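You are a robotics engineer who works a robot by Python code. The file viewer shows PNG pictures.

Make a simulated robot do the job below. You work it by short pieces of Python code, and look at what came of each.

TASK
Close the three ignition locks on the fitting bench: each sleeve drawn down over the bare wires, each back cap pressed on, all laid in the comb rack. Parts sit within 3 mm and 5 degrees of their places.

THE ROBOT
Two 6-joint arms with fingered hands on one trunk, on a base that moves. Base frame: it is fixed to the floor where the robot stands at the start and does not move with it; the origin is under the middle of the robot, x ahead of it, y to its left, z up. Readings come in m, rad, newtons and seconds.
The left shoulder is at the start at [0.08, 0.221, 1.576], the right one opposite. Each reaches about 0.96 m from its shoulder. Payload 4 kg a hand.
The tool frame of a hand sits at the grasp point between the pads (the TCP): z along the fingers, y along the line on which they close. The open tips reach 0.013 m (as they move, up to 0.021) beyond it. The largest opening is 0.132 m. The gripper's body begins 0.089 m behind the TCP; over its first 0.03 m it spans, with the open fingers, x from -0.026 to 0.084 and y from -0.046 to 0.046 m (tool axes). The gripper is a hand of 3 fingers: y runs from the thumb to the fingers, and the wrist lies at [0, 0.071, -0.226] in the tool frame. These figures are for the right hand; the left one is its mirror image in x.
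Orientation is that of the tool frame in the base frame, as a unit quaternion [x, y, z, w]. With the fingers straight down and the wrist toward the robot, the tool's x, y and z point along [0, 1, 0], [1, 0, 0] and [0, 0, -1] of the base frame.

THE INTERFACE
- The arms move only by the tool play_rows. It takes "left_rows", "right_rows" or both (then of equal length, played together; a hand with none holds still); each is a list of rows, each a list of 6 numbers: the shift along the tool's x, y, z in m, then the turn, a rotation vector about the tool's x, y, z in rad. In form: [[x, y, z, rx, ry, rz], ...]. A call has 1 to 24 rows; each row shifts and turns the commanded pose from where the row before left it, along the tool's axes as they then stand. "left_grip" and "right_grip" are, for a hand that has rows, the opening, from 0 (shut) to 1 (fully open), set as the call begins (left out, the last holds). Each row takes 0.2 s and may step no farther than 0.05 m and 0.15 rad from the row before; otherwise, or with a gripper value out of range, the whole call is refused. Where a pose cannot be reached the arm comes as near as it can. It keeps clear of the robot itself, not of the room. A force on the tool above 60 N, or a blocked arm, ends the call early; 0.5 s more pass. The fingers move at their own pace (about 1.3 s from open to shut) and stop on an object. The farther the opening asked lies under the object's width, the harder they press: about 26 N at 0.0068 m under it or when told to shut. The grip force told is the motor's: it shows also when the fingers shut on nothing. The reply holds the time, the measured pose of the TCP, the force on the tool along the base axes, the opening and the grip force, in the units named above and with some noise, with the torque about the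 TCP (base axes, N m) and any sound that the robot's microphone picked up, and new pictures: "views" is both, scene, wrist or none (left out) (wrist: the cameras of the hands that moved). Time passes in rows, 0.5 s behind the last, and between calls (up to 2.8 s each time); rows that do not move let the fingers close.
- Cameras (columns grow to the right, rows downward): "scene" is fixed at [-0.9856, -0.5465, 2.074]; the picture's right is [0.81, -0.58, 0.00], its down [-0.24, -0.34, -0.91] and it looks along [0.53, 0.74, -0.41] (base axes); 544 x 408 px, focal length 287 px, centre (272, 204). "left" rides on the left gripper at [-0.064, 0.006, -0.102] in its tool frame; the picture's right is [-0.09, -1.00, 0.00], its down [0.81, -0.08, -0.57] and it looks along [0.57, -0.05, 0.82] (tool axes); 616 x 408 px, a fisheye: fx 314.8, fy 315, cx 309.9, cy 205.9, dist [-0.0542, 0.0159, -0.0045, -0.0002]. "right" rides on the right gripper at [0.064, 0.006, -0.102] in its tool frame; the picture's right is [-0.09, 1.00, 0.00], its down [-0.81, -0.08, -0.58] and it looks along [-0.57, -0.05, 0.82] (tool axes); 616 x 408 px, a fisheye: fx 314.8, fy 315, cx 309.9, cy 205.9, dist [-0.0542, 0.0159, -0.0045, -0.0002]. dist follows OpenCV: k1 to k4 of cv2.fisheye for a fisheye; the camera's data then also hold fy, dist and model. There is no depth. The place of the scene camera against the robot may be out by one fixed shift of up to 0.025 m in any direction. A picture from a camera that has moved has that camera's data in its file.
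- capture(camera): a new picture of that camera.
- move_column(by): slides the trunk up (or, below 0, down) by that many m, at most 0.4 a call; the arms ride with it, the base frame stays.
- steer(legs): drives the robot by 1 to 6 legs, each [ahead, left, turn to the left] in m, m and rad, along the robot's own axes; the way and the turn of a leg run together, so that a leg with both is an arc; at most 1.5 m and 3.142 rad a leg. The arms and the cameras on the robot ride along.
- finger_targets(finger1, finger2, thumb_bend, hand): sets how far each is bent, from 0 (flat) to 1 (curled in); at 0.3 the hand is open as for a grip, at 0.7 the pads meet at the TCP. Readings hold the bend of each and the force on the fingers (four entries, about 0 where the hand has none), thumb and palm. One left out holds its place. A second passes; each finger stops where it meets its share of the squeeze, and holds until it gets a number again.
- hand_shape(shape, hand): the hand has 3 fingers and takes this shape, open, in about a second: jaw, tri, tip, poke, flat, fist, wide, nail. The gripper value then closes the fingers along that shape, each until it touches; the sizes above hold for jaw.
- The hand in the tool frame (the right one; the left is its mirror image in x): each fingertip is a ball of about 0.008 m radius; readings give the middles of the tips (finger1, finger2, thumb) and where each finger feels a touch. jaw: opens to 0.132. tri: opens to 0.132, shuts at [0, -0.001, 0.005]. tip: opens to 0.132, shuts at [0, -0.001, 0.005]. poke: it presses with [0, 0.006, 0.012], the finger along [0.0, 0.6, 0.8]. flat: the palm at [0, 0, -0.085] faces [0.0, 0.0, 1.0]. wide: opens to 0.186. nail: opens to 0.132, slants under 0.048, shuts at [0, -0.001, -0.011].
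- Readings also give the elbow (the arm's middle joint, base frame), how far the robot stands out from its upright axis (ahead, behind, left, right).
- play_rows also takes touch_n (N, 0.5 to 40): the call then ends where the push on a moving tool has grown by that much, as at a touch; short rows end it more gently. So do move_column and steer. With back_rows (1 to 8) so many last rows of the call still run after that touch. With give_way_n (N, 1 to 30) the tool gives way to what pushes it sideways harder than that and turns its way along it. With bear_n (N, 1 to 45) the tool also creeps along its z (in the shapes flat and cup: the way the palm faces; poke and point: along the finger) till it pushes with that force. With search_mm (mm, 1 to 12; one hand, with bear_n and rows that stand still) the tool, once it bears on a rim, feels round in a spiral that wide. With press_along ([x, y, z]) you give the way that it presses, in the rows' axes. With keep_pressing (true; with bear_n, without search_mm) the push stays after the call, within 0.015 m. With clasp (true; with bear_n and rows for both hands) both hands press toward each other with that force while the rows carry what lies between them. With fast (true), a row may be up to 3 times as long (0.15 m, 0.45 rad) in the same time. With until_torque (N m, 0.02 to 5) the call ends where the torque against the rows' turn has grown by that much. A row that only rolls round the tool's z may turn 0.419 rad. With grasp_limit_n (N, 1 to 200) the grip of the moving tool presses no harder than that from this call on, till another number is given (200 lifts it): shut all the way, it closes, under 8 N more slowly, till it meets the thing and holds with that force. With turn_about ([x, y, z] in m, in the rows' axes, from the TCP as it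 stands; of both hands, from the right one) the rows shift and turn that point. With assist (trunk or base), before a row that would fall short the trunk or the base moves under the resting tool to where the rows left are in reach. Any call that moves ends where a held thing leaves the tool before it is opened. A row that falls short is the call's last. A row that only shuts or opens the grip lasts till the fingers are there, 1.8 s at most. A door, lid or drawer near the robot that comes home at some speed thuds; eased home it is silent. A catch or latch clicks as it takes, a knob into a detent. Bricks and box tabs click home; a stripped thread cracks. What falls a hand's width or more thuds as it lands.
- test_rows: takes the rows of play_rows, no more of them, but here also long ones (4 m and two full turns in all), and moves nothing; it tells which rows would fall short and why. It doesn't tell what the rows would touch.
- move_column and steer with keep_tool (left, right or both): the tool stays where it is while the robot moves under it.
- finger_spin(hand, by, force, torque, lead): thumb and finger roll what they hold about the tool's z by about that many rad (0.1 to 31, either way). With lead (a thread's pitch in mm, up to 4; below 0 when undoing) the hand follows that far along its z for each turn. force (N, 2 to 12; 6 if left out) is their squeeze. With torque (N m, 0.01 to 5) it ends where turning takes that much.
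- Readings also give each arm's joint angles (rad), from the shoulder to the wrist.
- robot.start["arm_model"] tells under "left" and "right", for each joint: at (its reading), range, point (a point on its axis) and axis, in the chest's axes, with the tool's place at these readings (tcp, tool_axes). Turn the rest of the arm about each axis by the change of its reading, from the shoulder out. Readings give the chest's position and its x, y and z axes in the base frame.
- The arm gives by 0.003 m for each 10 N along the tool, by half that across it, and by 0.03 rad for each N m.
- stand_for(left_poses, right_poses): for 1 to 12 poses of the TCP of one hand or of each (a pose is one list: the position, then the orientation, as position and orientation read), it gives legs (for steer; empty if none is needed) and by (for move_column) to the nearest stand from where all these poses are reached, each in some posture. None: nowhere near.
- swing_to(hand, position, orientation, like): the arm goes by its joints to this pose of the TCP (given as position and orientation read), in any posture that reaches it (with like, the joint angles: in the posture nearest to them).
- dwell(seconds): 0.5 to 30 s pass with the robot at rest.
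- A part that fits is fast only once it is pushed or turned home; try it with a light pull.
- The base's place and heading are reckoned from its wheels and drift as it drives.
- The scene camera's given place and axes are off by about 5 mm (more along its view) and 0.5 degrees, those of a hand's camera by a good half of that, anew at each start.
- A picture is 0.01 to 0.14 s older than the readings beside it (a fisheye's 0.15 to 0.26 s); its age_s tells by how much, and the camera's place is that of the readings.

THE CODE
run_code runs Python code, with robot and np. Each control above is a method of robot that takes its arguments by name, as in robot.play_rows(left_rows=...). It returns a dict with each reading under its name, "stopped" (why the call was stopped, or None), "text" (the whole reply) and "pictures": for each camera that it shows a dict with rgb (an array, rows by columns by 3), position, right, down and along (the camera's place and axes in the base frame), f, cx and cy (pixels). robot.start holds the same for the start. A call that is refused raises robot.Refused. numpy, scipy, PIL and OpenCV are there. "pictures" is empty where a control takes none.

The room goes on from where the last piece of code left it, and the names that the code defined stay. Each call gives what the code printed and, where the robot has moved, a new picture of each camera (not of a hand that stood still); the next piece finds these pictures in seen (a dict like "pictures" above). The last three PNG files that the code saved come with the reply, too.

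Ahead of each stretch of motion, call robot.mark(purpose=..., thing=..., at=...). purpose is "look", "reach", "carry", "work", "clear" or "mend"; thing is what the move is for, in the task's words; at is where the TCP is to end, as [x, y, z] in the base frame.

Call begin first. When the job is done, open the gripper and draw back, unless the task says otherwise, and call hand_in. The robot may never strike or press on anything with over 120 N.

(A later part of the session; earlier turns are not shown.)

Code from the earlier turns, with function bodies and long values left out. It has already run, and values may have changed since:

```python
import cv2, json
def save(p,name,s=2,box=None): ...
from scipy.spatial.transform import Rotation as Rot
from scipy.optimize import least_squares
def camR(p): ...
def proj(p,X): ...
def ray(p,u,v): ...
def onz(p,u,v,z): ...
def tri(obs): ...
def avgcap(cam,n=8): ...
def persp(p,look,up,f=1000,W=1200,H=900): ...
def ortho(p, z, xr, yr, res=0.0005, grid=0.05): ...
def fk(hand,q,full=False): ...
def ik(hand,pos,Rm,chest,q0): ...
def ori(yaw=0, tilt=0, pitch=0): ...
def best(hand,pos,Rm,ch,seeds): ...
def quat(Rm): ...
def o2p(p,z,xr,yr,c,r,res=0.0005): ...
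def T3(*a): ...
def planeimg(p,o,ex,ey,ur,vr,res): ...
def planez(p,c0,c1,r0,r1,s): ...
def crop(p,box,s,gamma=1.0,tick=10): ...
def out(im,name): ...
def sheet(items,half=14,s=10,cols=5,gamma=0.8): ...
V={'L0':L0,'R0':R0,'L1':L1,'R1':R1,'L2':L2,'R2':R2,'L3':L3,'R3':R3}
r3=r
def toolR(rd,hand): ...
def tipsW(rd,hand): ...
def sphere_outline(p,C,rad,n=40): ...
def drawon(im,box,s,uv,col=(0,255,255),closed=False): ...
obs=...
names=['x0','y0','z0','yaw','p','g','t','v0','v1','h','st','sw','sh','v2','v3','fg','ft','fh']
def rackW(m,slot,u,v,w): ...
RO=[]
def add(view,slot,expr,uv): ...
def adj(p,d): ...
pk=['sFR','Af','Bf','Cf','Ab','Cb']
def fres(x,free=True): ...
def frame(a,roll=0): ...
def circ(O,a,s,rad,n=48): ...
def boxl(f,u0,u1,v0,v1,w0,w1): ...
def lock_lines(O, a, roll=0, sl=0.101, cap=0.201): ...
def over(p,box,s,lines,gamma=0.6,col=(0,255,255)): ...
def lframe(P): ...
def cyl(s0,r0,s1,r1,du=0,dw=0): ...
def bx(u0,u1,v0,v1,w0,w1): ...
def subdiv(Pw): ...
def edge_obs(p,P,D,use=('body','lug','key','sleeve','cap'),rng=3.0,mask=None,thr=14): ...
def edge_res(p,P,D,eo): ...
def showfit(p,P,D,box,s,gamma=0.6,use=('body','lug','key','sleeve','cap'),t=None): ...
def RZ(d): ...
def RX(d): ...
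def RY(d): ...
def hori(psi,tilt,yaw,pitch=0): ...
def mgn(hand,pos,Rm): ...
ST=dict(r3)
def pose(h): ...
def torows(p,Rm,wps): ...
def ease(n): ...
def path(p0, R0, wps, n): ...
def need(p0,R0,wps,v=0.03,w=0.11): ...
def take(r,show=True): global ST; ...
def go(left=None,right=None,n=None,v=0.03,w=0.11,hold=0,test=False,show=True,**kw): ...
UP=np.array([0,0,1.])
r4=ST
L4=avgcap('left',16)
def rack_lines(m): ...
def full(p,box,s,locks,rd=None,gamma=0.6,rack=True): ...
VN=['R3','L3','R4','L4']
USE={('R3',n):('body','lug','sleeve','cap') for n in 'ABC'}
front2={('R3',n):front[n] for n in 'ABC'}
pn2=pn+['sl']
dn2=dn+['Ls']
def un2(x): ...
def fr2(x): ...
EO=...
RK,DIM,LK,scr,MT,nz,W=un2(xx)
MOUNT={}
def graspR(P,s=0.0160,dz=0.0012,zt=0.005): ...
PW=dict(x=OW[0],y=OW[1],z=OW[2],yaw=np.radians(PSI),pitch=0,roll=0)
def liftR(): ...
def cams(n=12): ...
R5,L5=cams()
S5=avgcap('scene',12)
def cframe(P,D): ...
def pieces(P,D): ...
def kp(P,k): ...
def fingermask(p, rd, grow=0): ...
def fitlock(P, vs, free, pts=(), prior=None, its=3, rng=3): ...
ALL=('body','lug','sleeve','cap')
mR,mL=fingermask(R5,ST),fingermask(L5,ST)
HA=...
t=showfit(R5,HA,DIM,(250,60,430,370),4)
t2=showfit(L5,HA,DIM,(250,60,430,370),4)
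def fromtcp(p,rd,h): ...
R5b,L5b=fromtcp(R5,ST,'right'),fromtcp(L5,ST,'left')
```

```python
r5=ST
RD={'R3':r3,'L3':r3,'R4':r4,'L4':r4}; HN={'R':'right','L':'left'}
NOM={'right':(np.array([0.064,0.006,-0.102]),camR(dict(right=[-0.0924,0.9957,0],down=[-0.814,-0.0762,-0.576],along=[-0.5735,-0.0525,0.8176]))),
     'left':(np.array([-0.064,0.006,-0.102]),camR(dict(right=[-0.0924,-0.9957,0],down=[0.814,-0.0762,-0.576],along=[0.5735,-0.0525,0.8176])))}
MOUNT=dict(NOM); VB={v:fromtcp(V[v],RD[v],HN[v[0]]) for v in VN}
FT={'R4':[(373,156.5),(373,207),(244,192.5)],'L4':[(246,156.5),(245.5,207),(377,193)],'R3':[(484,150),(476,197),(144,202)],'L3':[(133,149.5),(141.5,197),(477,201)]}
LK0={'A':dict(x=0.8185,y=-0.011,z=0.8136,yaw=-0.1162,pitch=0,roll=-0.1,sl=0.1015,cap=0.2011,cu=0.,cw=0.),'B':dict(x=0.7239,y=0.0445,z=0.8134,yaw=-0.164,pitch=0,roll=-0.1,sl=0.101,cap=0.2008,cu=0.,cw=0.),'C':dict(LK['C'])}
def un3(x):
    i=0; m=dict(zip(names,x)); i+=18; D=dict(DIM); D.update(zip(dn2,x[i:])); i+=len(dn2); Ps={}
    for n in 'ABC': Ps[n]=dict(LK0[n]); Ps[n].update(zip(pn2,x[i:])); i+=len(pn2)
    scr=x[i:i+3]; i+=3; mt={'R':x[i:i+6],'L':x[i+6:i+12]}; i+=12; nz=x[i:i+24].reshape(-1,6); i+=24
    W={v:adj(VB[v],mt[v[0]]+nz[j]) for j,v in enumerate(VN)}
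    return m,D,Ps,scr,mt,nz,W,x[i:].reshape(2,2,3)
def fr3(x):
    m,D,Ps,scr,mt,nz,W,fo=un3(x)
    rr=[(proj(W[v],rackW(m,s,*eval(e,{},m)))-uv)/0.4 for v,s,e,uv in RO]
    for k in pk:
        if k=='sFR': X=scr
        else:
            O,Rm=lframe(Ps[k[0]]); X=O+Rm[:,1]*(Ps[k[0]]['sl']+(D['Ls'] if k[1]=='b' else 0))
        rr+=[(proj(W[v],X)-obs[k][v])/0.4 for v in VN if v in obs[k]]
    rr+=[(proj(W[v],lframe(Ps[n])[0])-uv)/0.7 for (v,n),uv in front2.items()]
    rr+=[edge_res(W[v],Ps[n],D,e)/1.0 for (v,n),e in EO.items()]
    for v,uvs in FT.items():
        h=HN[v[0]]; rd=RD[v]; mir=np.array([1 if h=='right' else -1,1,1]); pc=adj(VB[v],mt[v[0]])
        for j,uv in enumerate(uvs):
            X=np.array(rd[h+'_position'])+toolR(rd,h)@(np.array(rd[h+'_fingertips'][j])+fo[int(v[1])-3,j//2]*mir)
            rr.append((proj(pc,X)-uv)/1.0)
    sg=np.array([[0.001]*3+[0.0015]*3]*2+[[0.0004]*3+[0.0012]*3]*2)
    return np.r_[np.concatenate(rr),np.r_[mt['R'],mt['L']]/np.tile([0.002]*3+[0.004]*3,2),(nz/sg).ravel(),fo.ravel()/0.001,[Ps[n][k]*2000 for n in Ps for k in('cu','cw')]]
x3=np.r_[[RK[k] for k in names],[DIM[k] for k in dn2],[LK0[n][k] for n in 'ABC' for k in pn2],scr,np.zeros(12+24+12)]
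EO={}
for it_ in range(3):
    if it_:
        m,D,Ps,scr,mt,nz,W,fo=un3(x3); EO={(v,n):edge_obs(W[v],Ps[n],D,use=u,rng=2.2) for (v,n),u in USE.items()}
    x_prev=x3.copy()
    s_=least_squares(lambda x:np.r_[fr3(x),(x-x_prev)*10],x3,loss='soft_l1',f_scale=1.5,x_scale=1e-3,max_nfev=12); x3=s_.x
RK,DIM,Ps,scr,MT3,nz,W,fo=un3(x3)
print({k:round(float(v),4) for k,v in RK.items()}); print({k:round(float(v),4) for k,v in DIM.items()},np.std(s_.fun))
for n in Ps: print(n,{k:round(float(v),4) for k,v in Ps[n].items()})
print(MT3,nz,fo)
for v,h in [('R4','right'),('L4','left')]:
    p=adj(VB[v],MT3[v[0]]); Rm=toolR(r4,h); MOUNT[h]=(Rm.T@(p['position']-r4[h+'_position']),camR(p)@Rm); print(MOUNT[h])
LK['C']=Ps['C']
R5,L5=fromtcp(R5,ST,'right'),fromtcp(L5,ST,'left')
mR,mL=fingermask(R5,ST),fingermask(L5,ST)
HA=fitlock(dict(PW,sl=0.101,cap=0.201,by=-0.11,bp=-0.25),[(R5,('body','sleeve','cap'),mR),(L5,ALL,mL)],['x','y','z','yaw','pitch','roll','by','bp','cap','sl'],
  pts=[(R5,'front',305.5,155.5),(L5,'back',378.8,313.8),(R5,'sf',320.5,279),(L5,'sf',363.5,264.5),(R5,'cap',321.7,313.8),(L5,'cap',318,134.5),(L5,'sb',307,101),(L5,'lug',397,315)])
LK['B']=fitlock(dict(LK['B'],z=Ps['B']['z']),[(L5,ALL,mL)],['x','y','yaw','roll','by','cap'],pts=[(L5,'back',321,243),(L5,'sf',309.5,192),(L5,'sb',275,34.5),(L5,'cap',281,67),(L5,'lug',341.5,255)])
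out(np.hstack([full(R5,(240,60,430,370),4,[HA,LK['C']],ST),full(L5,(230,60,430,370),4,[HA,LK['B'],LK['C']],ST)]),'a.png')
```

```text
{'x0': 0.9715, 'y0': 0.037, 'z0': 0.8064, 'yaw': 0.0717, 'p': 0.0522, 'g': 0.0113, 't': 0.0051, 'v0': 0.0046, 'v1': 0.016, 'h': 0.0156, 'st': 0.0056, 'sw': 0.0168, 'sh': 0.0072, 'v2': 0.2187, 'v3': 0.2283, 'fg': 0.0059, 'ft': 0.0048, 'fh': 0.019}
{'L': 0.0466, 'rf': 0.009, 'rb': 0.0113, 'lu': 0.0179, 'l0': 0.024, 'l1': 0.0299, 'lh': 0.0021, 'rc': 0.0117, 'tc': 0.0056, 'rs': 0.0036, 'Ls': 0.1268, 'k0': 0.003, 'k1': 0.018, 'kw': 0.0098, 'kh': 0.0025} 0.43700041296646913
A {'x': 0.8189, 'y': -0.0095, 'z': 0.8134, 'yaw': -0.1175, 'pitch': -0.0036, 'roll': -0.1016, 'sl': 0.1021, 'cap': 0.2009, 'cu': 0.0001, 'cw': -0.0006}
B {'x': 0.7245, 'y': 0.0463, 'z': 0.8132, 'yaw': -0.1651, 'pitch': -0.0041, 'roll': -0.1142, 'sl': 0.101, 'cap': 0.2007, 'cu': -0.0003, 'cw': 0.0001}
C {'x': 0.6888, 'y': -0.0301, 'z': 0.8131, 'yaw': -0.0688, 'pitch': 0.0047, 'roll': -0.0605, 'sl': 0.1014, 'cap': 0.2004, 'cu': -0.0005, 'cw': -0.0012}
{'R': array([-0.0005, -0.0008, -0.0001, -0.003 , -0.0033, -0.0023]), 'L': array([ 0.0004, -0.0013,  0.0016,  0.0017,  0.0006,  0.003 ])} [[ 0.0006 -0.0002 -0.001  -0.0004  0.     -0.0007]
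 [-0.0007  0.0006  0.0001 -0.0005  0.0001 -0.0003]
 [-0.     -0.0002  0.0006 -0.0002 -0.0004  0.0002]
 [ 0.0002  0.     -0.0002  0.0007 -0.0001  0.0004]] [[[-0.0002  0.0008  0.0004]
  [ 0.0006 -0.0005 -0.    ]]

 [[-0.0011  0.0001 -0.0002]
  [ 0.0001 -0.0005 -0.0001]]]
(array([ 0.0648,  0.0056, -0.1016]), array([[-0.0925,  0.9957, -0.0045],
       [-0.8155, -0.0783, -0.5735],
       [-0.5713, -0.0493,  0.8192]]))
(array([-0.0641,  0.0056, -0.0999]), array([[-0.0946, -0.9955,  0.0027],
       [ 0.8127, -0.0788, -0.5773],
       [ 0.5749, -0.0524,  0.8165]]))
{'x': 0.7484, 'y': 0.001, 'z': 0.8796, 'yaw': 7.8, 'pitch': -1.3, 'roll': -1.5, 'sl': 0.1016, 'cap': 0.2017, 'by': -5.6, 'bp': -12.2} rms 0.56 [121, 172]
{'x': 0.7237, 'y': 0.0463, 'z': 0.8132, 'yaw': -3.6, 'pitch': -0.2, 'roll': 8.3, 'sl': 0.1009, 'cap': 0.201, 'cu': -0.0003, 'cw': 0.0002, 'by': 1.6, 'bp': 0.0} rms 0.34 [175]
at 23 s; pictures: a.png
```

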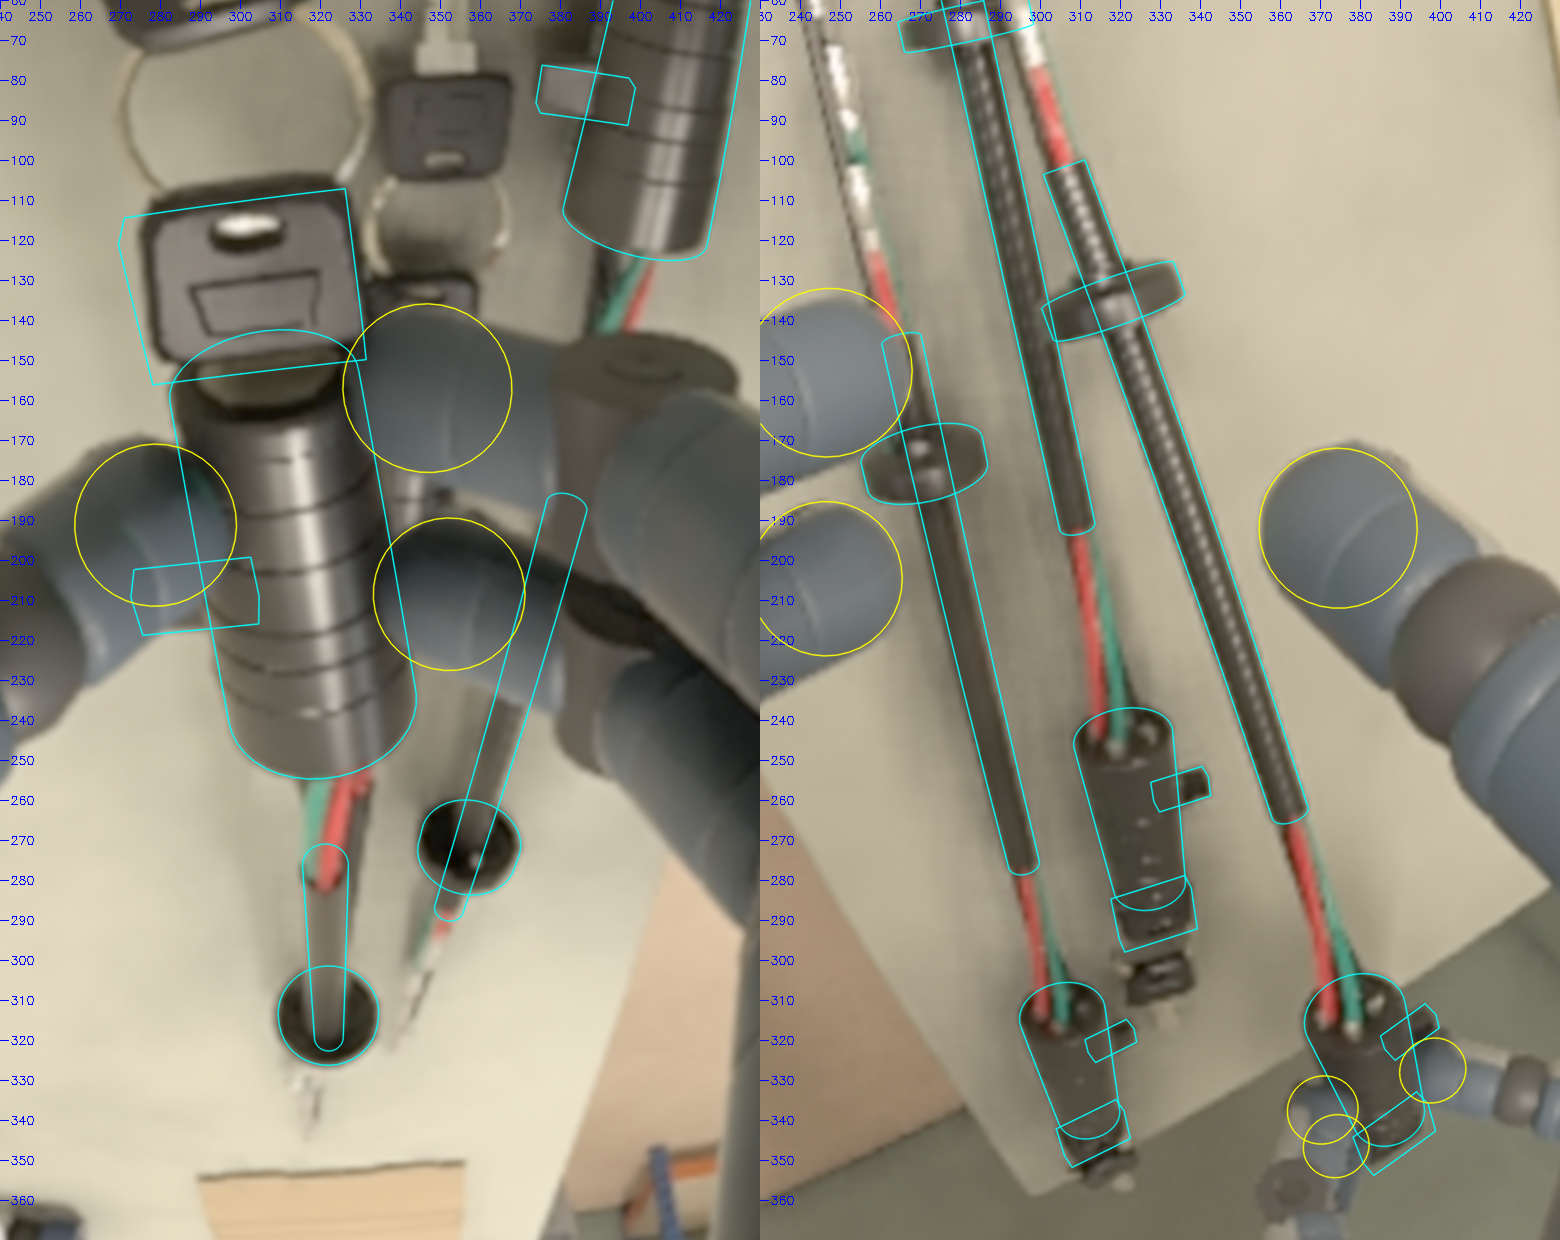

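```python
PAIR=np.array([0.006,-0.0005,0.005])
def leftat(X,Q): return np.array(X)-Q@PAIR,Q
def cams(n=10):
    return fromtcp(avgcap('right',n),ST,'right'),fromtcp(avgcap('left',n),ST,'left')
p,Q=pose('right'); tl=leftat([0.727,0.213,0.897],hori(5,0,-18,22))
print(mgn('left',*tl))
robot.mark(purpose='reach',thing='sleeve',at=tl[0].tolist())
r=go(right=[(p+UP*0.025,Q)],left=[tl],n=4)
R6,L6=cams()
out(np.hstack([crop(R6,(240,60,430,370),4,0.7),crop(L6,(230,60,430,370),4,0.7)]),'a.png')
```

```text
0.195947071109436
t 24.1 stopped: None ["left joints allow a turn about the tool's z of: [0.0, -1.92]", "right joints allow a turn about the tool's z of: [1.396, 0.0]"]
  left [0.7256, 0.2207, 0.903] F [-0.6, -0.9, -0.3] T [-0.02, 0.01, -0.03] gap 0.0341 grip 0.0 ff [0.0, 0.0, 0.1, 0.0, 0.0, 0.0] bend [0.6, 0.6, 0.59]
  right [0.7474, 0.015, 0.9102] F [0.6, -0.2, -0.6] T [-0.04, -0.02, 0.02] gap 0.0149 grip 25.9 ff [11.9, 11.3, 0.1, 0.0, 21.9, 0.1] bend [0.66, 0.65, 0.66]
  err left [-0.3  1.9  0.8] [-0.19  0.05  0.23]
  err right [ 0.3  1.3 -1.1] [0.08 0.08 0.01]
at 25 s; pictures: scene, right, left, a.png
```

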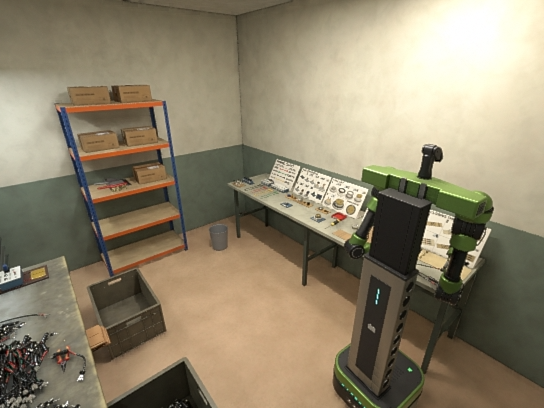

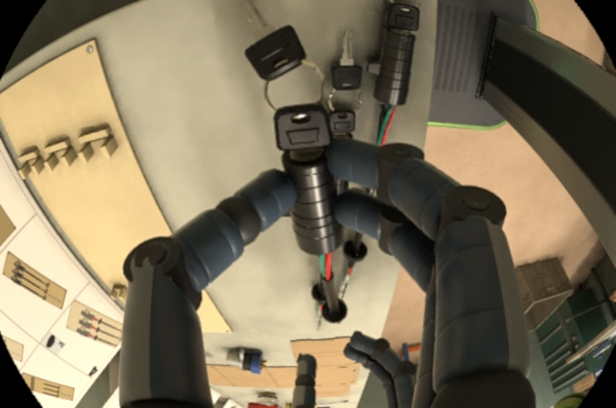

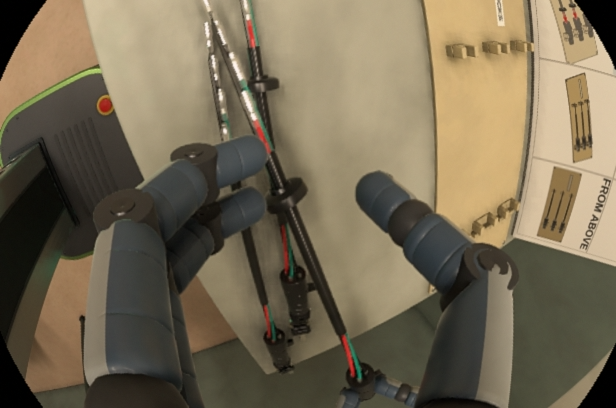

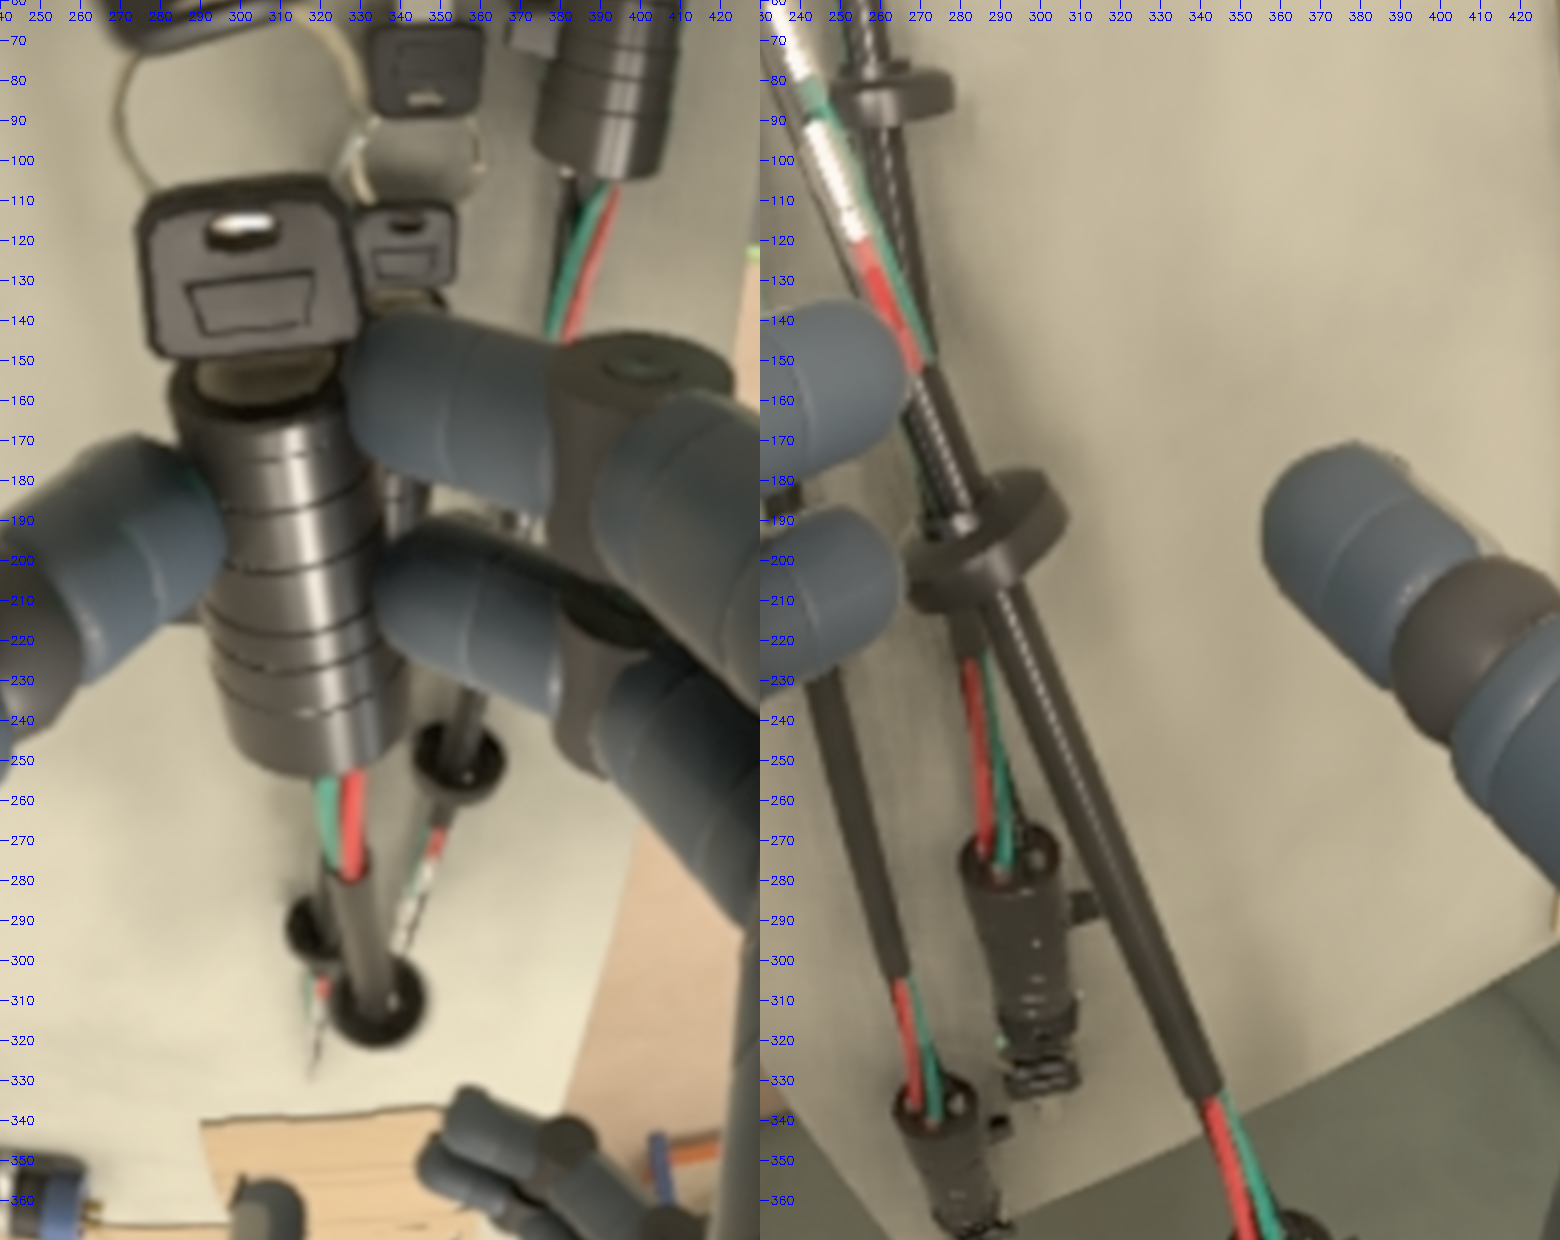

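```python
R6,L6=cams(); mR,mL=fingermask(R6,ST),fingermask(L6,ST)
G=dict(HA); G['z']+=0.024; G['y']+=0.0013; G['by']=0; G['bp']=-0.235
HA=fitlock(G,[(R6,('body','sleeve','cap'),mR),(L6,('sleeve','cap'),mL)],['x','y','z','yaw','pitch','by','bp','cap','sl'],
  pts=[(R6,'front',305.5,155.5),(R6,'sf',327,277),(L6,'sf',342.5,333),(R6,'cap',334.3,310),(L6,'cap',286.5,195.5),(L6,'sb',270,152)],prior=dict(pitch=0.02,yaw=0.02))
print(kp(HA,'cap'),kp(HA,'sb'),kp(HA,'back'))
out(np.hstack([full(R6,(240,90,430,400),4,[HA],ST),full(L6,(230,90,430,400),4,[HA],ST)]),'a.png')
```

```text
{'x': 0.7489, 'y': -0.001, 'z': 0.9084, 'yaw': 6.0, 'pitch': -1.2, 'roll': -1.5, 'sl': 0.1048, 'cap': 0.2042, 'by': 0.9, 'bp': -15.0} rms 0.96 [13, 17]
[0.7246 0.1982 0.8626] [0.7217 0.2216 0.8558] [0.744  0.0453 0.9074]
at 27 s; pictures: a.png
```

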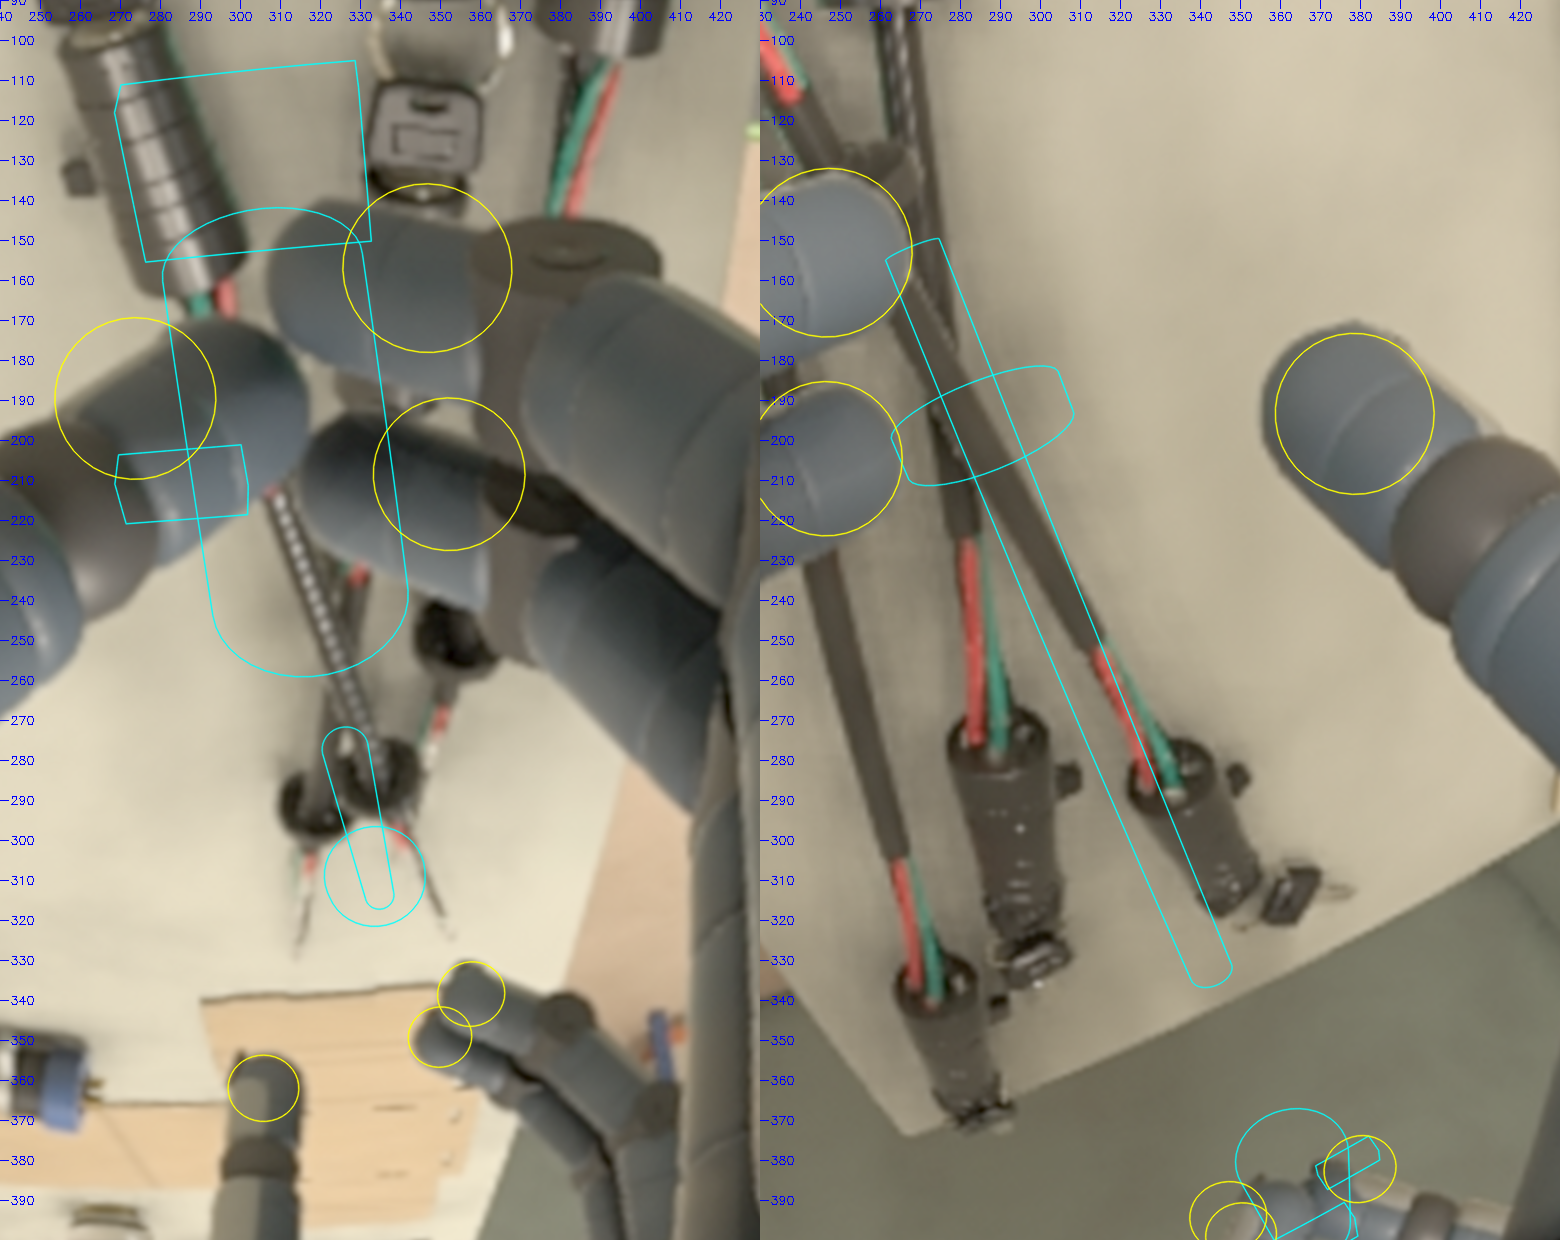

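```python
r=take(robot.dwell(seconds=0.5)); print(r['text']); 
R7,L7=cams(16)
save(R7,'a.png',2.5); save(L7,'b.png',2.5)
out(np.vstack([ortho(R7,0.813,(0.64,0.86),(-0.1,0.38),0.0004),ortho(L7,0.813,(0.64,0.86),(-0.1,0.38),0.0004)]),'c.png')
```

```text
t 27.3 stopped: None []
  left [0.7263, 0.221, 0.903] F [0.3, 0.3, 0.7] T [0.01, 0.04, 0.02] gap 0.0341 grip 0.0 ff [0.0, 0.0, 0.0, 0.1, 0.1, 0.0] bend [0.6, 0.6, 0.59]
  right [0.7475, 0.015, 0.9105] F [-0.6, 0.0, 0.3] T [0.02, 0.02, -0.02] gap 0.0 grip 26.2 ff [0.0, 0.0, 0.0, 0.0, 0.0, 0.0] bend [0.72, 0.72, 0.73]
clock: 27.3
left_position: [0.7263, 0.221, 0.903]
left_orientation: [-0.613, 0.767, -0.106, 0.158]
left_wrist_force: [0.3, 0.3, 0.7]
left_mean force: [0.15, -0.03, -0.16]
left_torque: [0.01, 0.04, 0.02]
left_finger_gap: 0.0341
left_grip_force: 0.0
left_shape: jaw
left_bend: [0.6, 0.6, 0.59]
left_finger forces: [0.0, 0.0, 0.0, 0.1, 0.1, 0.0]
left_fingertips: [[-0.0117, 0.0248, 0.0058], [0.0118, 0.0252, 0.0053], [-0.0002, -0.0276, 0.0033]]
left_joint angles: [-0.447, -0.496, 0.0, 2.234, -0.408, -0.733, -2.808]
left_elbow: [0.268, 0.3797, 1.0682]
right_position: [0.7475, 0.015, 0.9105]
right_orientation: [0.735, -0.674, -0.055, -0.044]
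right_wrist_force: [-0.6, 0.0, 0.3]
right_mean force: [-0.39, -0.06, -0.38]
right_torque: [0.02, 0.02, -0.02]
right_finger_gap: 0.0
right_grip_force: 26.2
right_shape: jaw
right_bend: [0.72, 0.72, 0.73]
right_finger forces: [0.0, 0.0, 0.0, 0.0, 0.0, 0.0]
right_fingertips: [[0.012, 0.003, 0.0046], [-0.0118, 0.0025, 0.0035], [0.0, -0.0002, 0.001]]
right_joint angles: [-0.351, -0.176, 0.0, 2.136, -0.065, -1.26, -2.829]
right_elbow: [0.3708, -0.1362, 1.0423]
trunk travel left (down, up): [-0.668, 0.172]
robot x, y, heading: [0.3174, 0.0973, -0.006]
stands out: [0.483, 0.29, 0.353, 0.313]
chest position: [0.3188, 0.0958, 1.4154]
chest axes: [[1.0, -0.0017, -0.0009], [0.0017, 1.0, -0.0002], [0.0009, 0.0002, 1.0]]
at 27 s; pictures: scene, right, a.png, b.png, c.png
```

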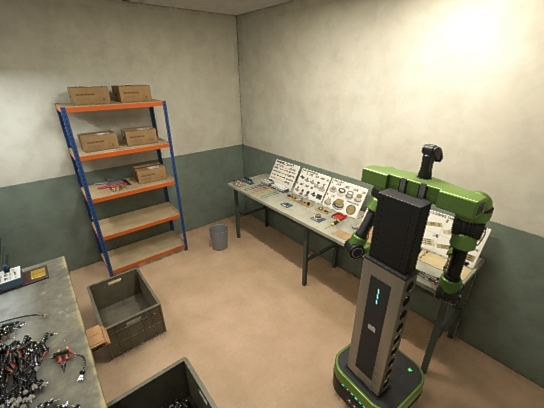

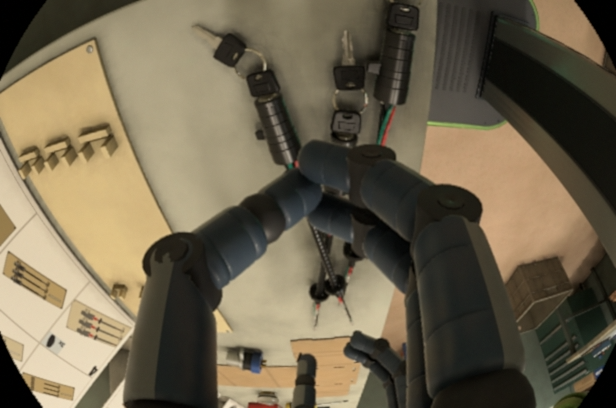

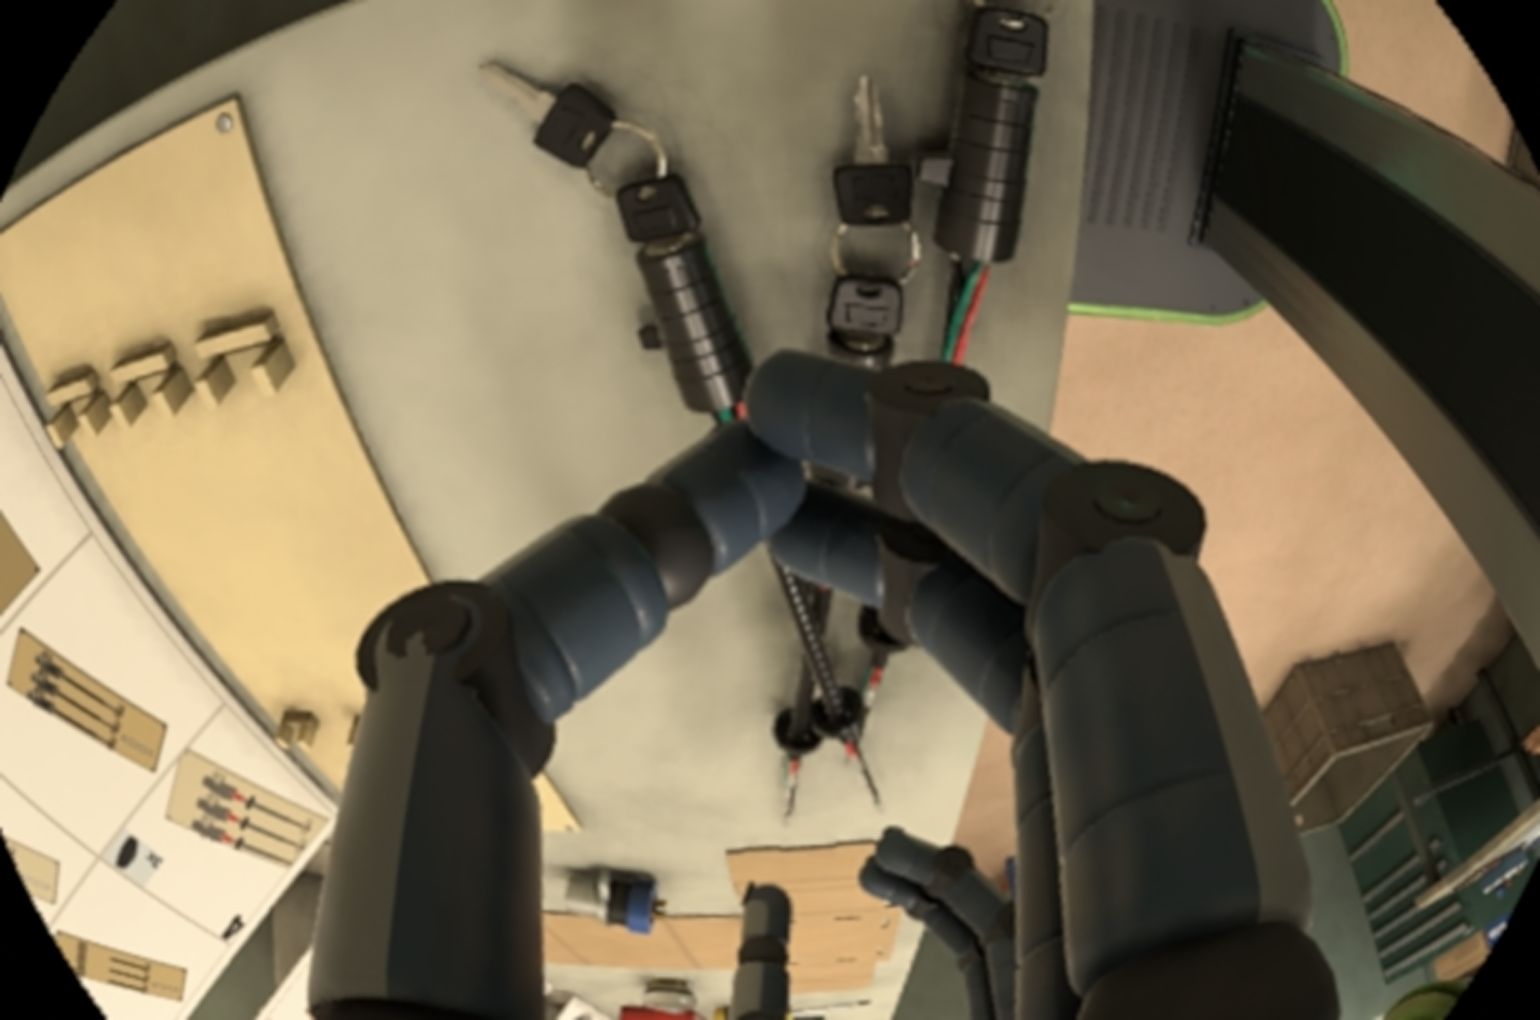

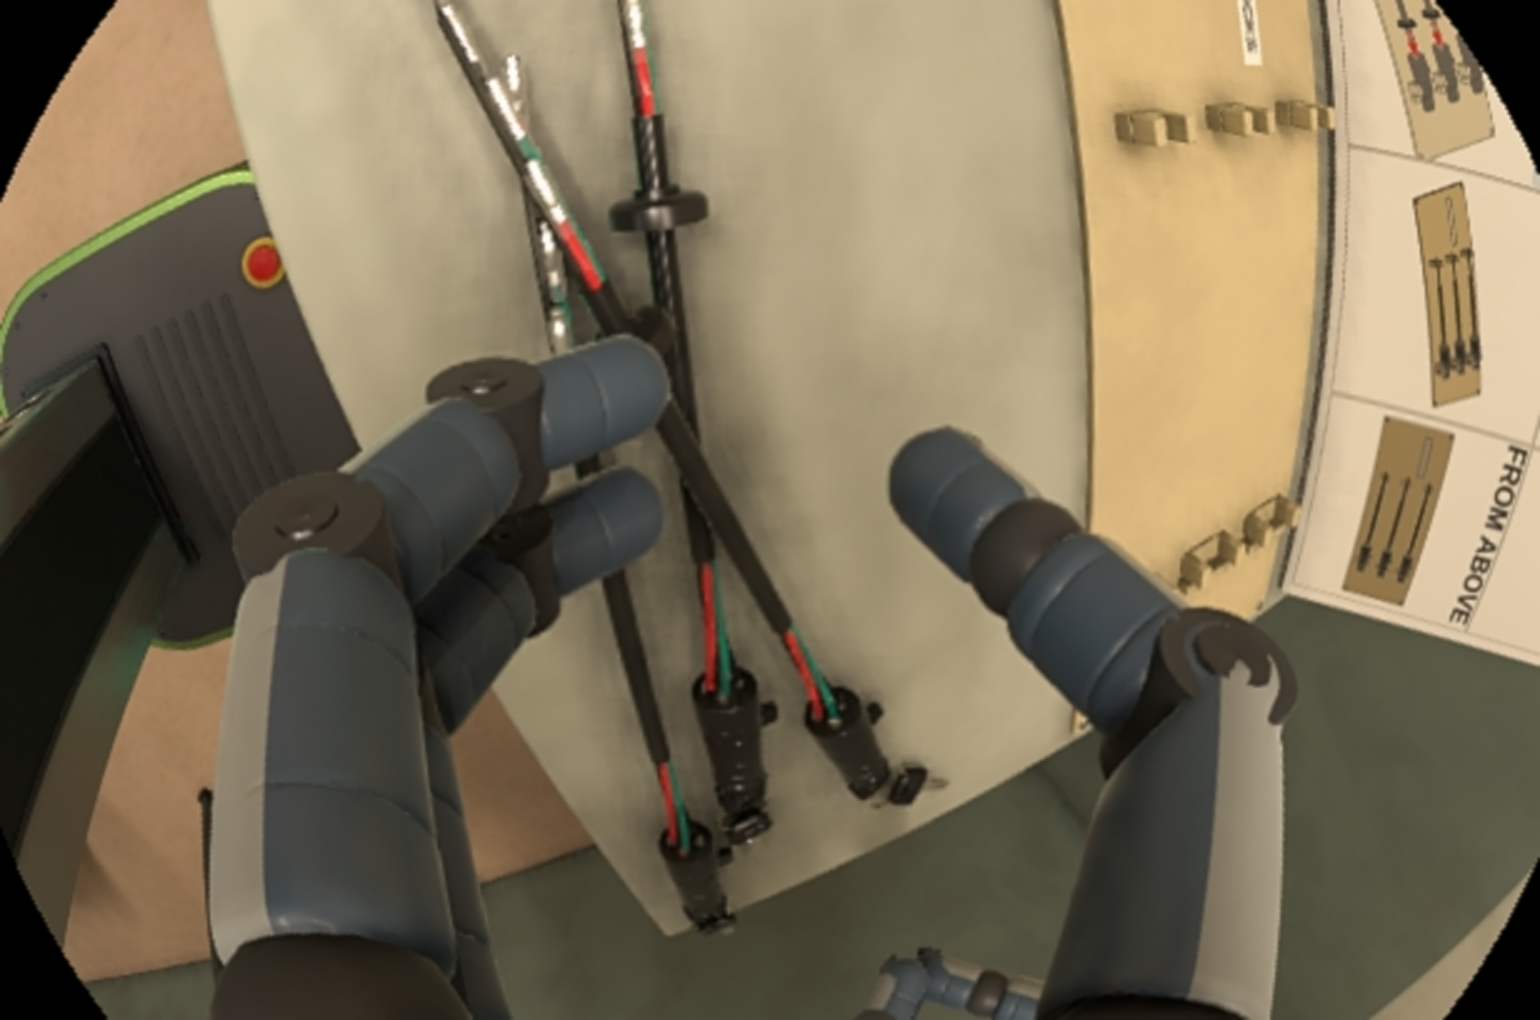

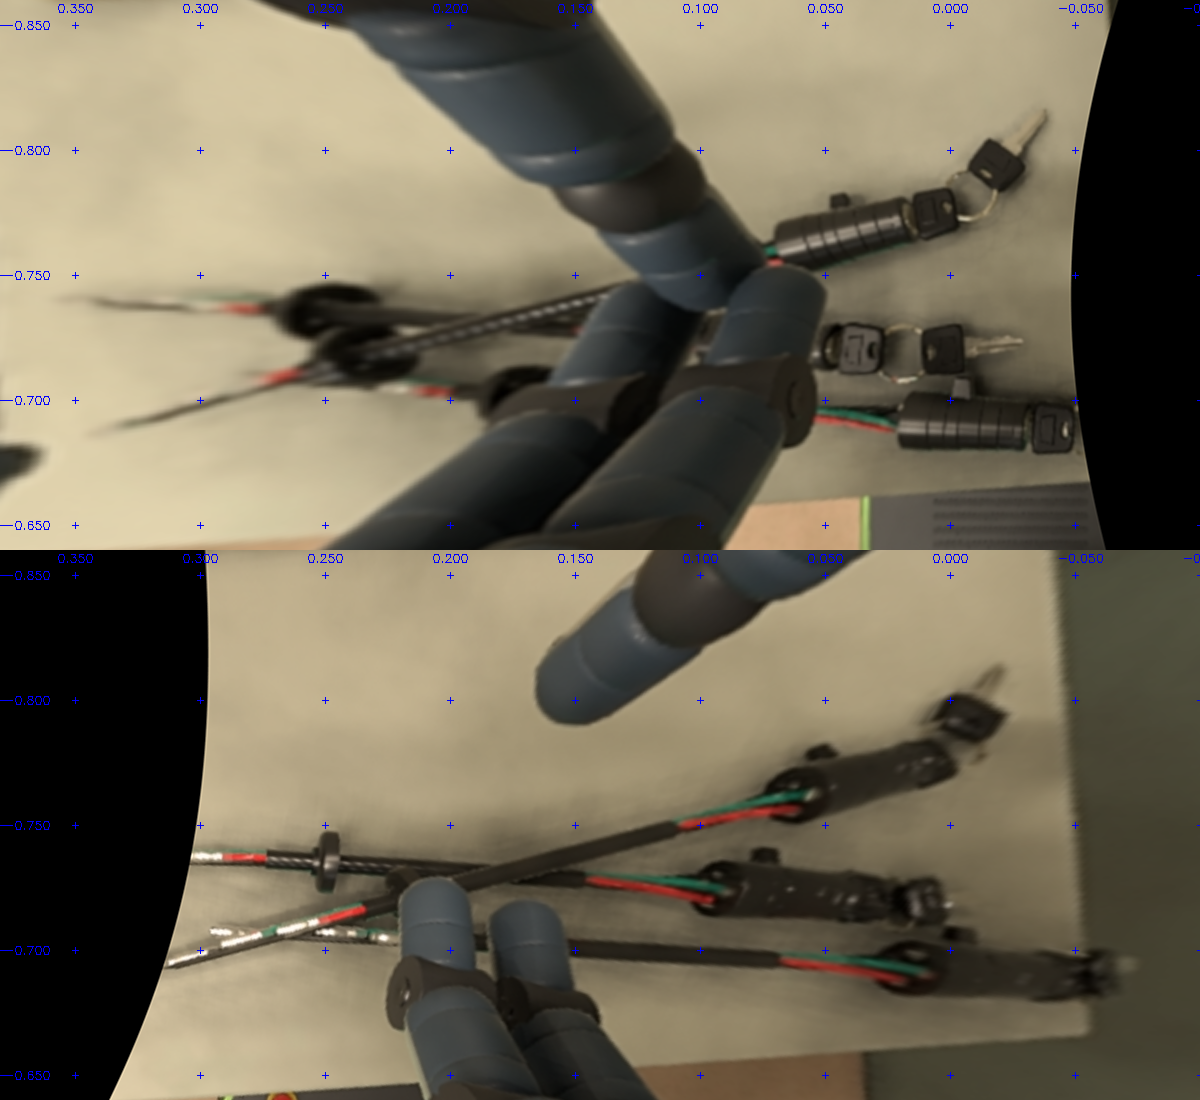

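```python
mR,mL=fingermask(R7,ST),fingermask(L7,ST)
out(np.hstack([crop(R7,(230,0,430,180),4.5,0.55),crop(L7,(250,215,380,395),4.5,0.55)]),'a.png')
A=dict(x=0.773,y=0.017,z=0.8133,yaw=0.26,pitch=0,roll=-0.45,sl=0.101,cap=0.201,by=0,bp=0.05)
LK['A']=fitlock(A,[(R7,ALL,mR),(L7,ALL,mL)],['x','y','z','yaw','pitch','roll','by','bp','cap'],pts=[(R7,'front',267.5,98),(L7,'back',333,284.5),(L7,'sf',315,252),(L7,'sb',239.5,114),(R7,'cap',335,283.5),(R7,'lug',256.5,134.5),(L7,'lug',351.5,284)],prior=dict(z=0.0005,pitch=0.02))
LK['B']=fitlock(LK['B'],[(L7,ALL,mL)],['x','y','yaw','roll','by','cap'],pts=[(L7,'back',290,275),(L7,'sf',283,225),(L7,'sb',259,46.5),(L7,'cap',263.5,84),(L7,'lug',310,284),(R7,'front',345.5,137)])
out(np.hstack([full(R7,(230,0,430,180),4.5,LK.values()),full(L7,(250,215,380,395),4.5,LK.values())]),'b.png')
for O,psi in [((0.82,0,0.865),6),((0.82,0,0.865),10),((0.81,0.0,0.865),10),((0.81,0.02,0.865),12)]:
    O=np.array(O); a=RZ(psi)@[0,1,0]
    print(O,psi,'R',np.round([mgn('right',O+a*0.016,hori(psi,4,-4,pt)) for pt in [-8,0,25]],2),'L',np.round([mgn('left',O+a*0.195-UP*0.025,hori(psi,t,-18,pt)) for t,pt in [(0,15),(0,22),(8,15),(8,22)]],2),np.round(mgn('left',O+a*0.055,hori(psi,-20,-18,20)),2))
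```

```text
{'x': 0.7727, 'y': 0.0169, 'z': 0.8129, 'yaw': 14.0, 'pitch': -0.0, 'roll': -16.6, 'sl': 0.101, 'cap': 0.2011, 'by': 2.0, 'bp': 3.8} rms 0.63 [119, 133]
{'x': 0.7213, 'y': 0.0464, 'z': 0.8132, 'yaw': -4.1, 'pitch': -0.2, 'roll': -7.0, 'sl': 0.1009, 'cap': 0.2007, 'cu': -0.0003, 'cw': 0.0002, 'by': 0.3, 'bp': 0.0} rms 0.52 [210]
[0.82  0.    0.865] 6 R [0.17 0.2  0.48] L [0.12 0.26 0.22 0.38] 0.41
[0.82  0.    0.865] 10 R [0.09 0.11 0.3 ] L [0.28 0.45 0.35 0.51] 0.61
[0.81  0.    0.865] 10 R [0.1  0.12 0.33] L [0.3  0.48 0.36 0.53] 0.64
[0.81  0.02  0.865] 12 R [0.11 0.13 0.35] L [0.3  0.48 0.37 0.54] 0.65
at 27 s; pictures: a.png, b.png
```

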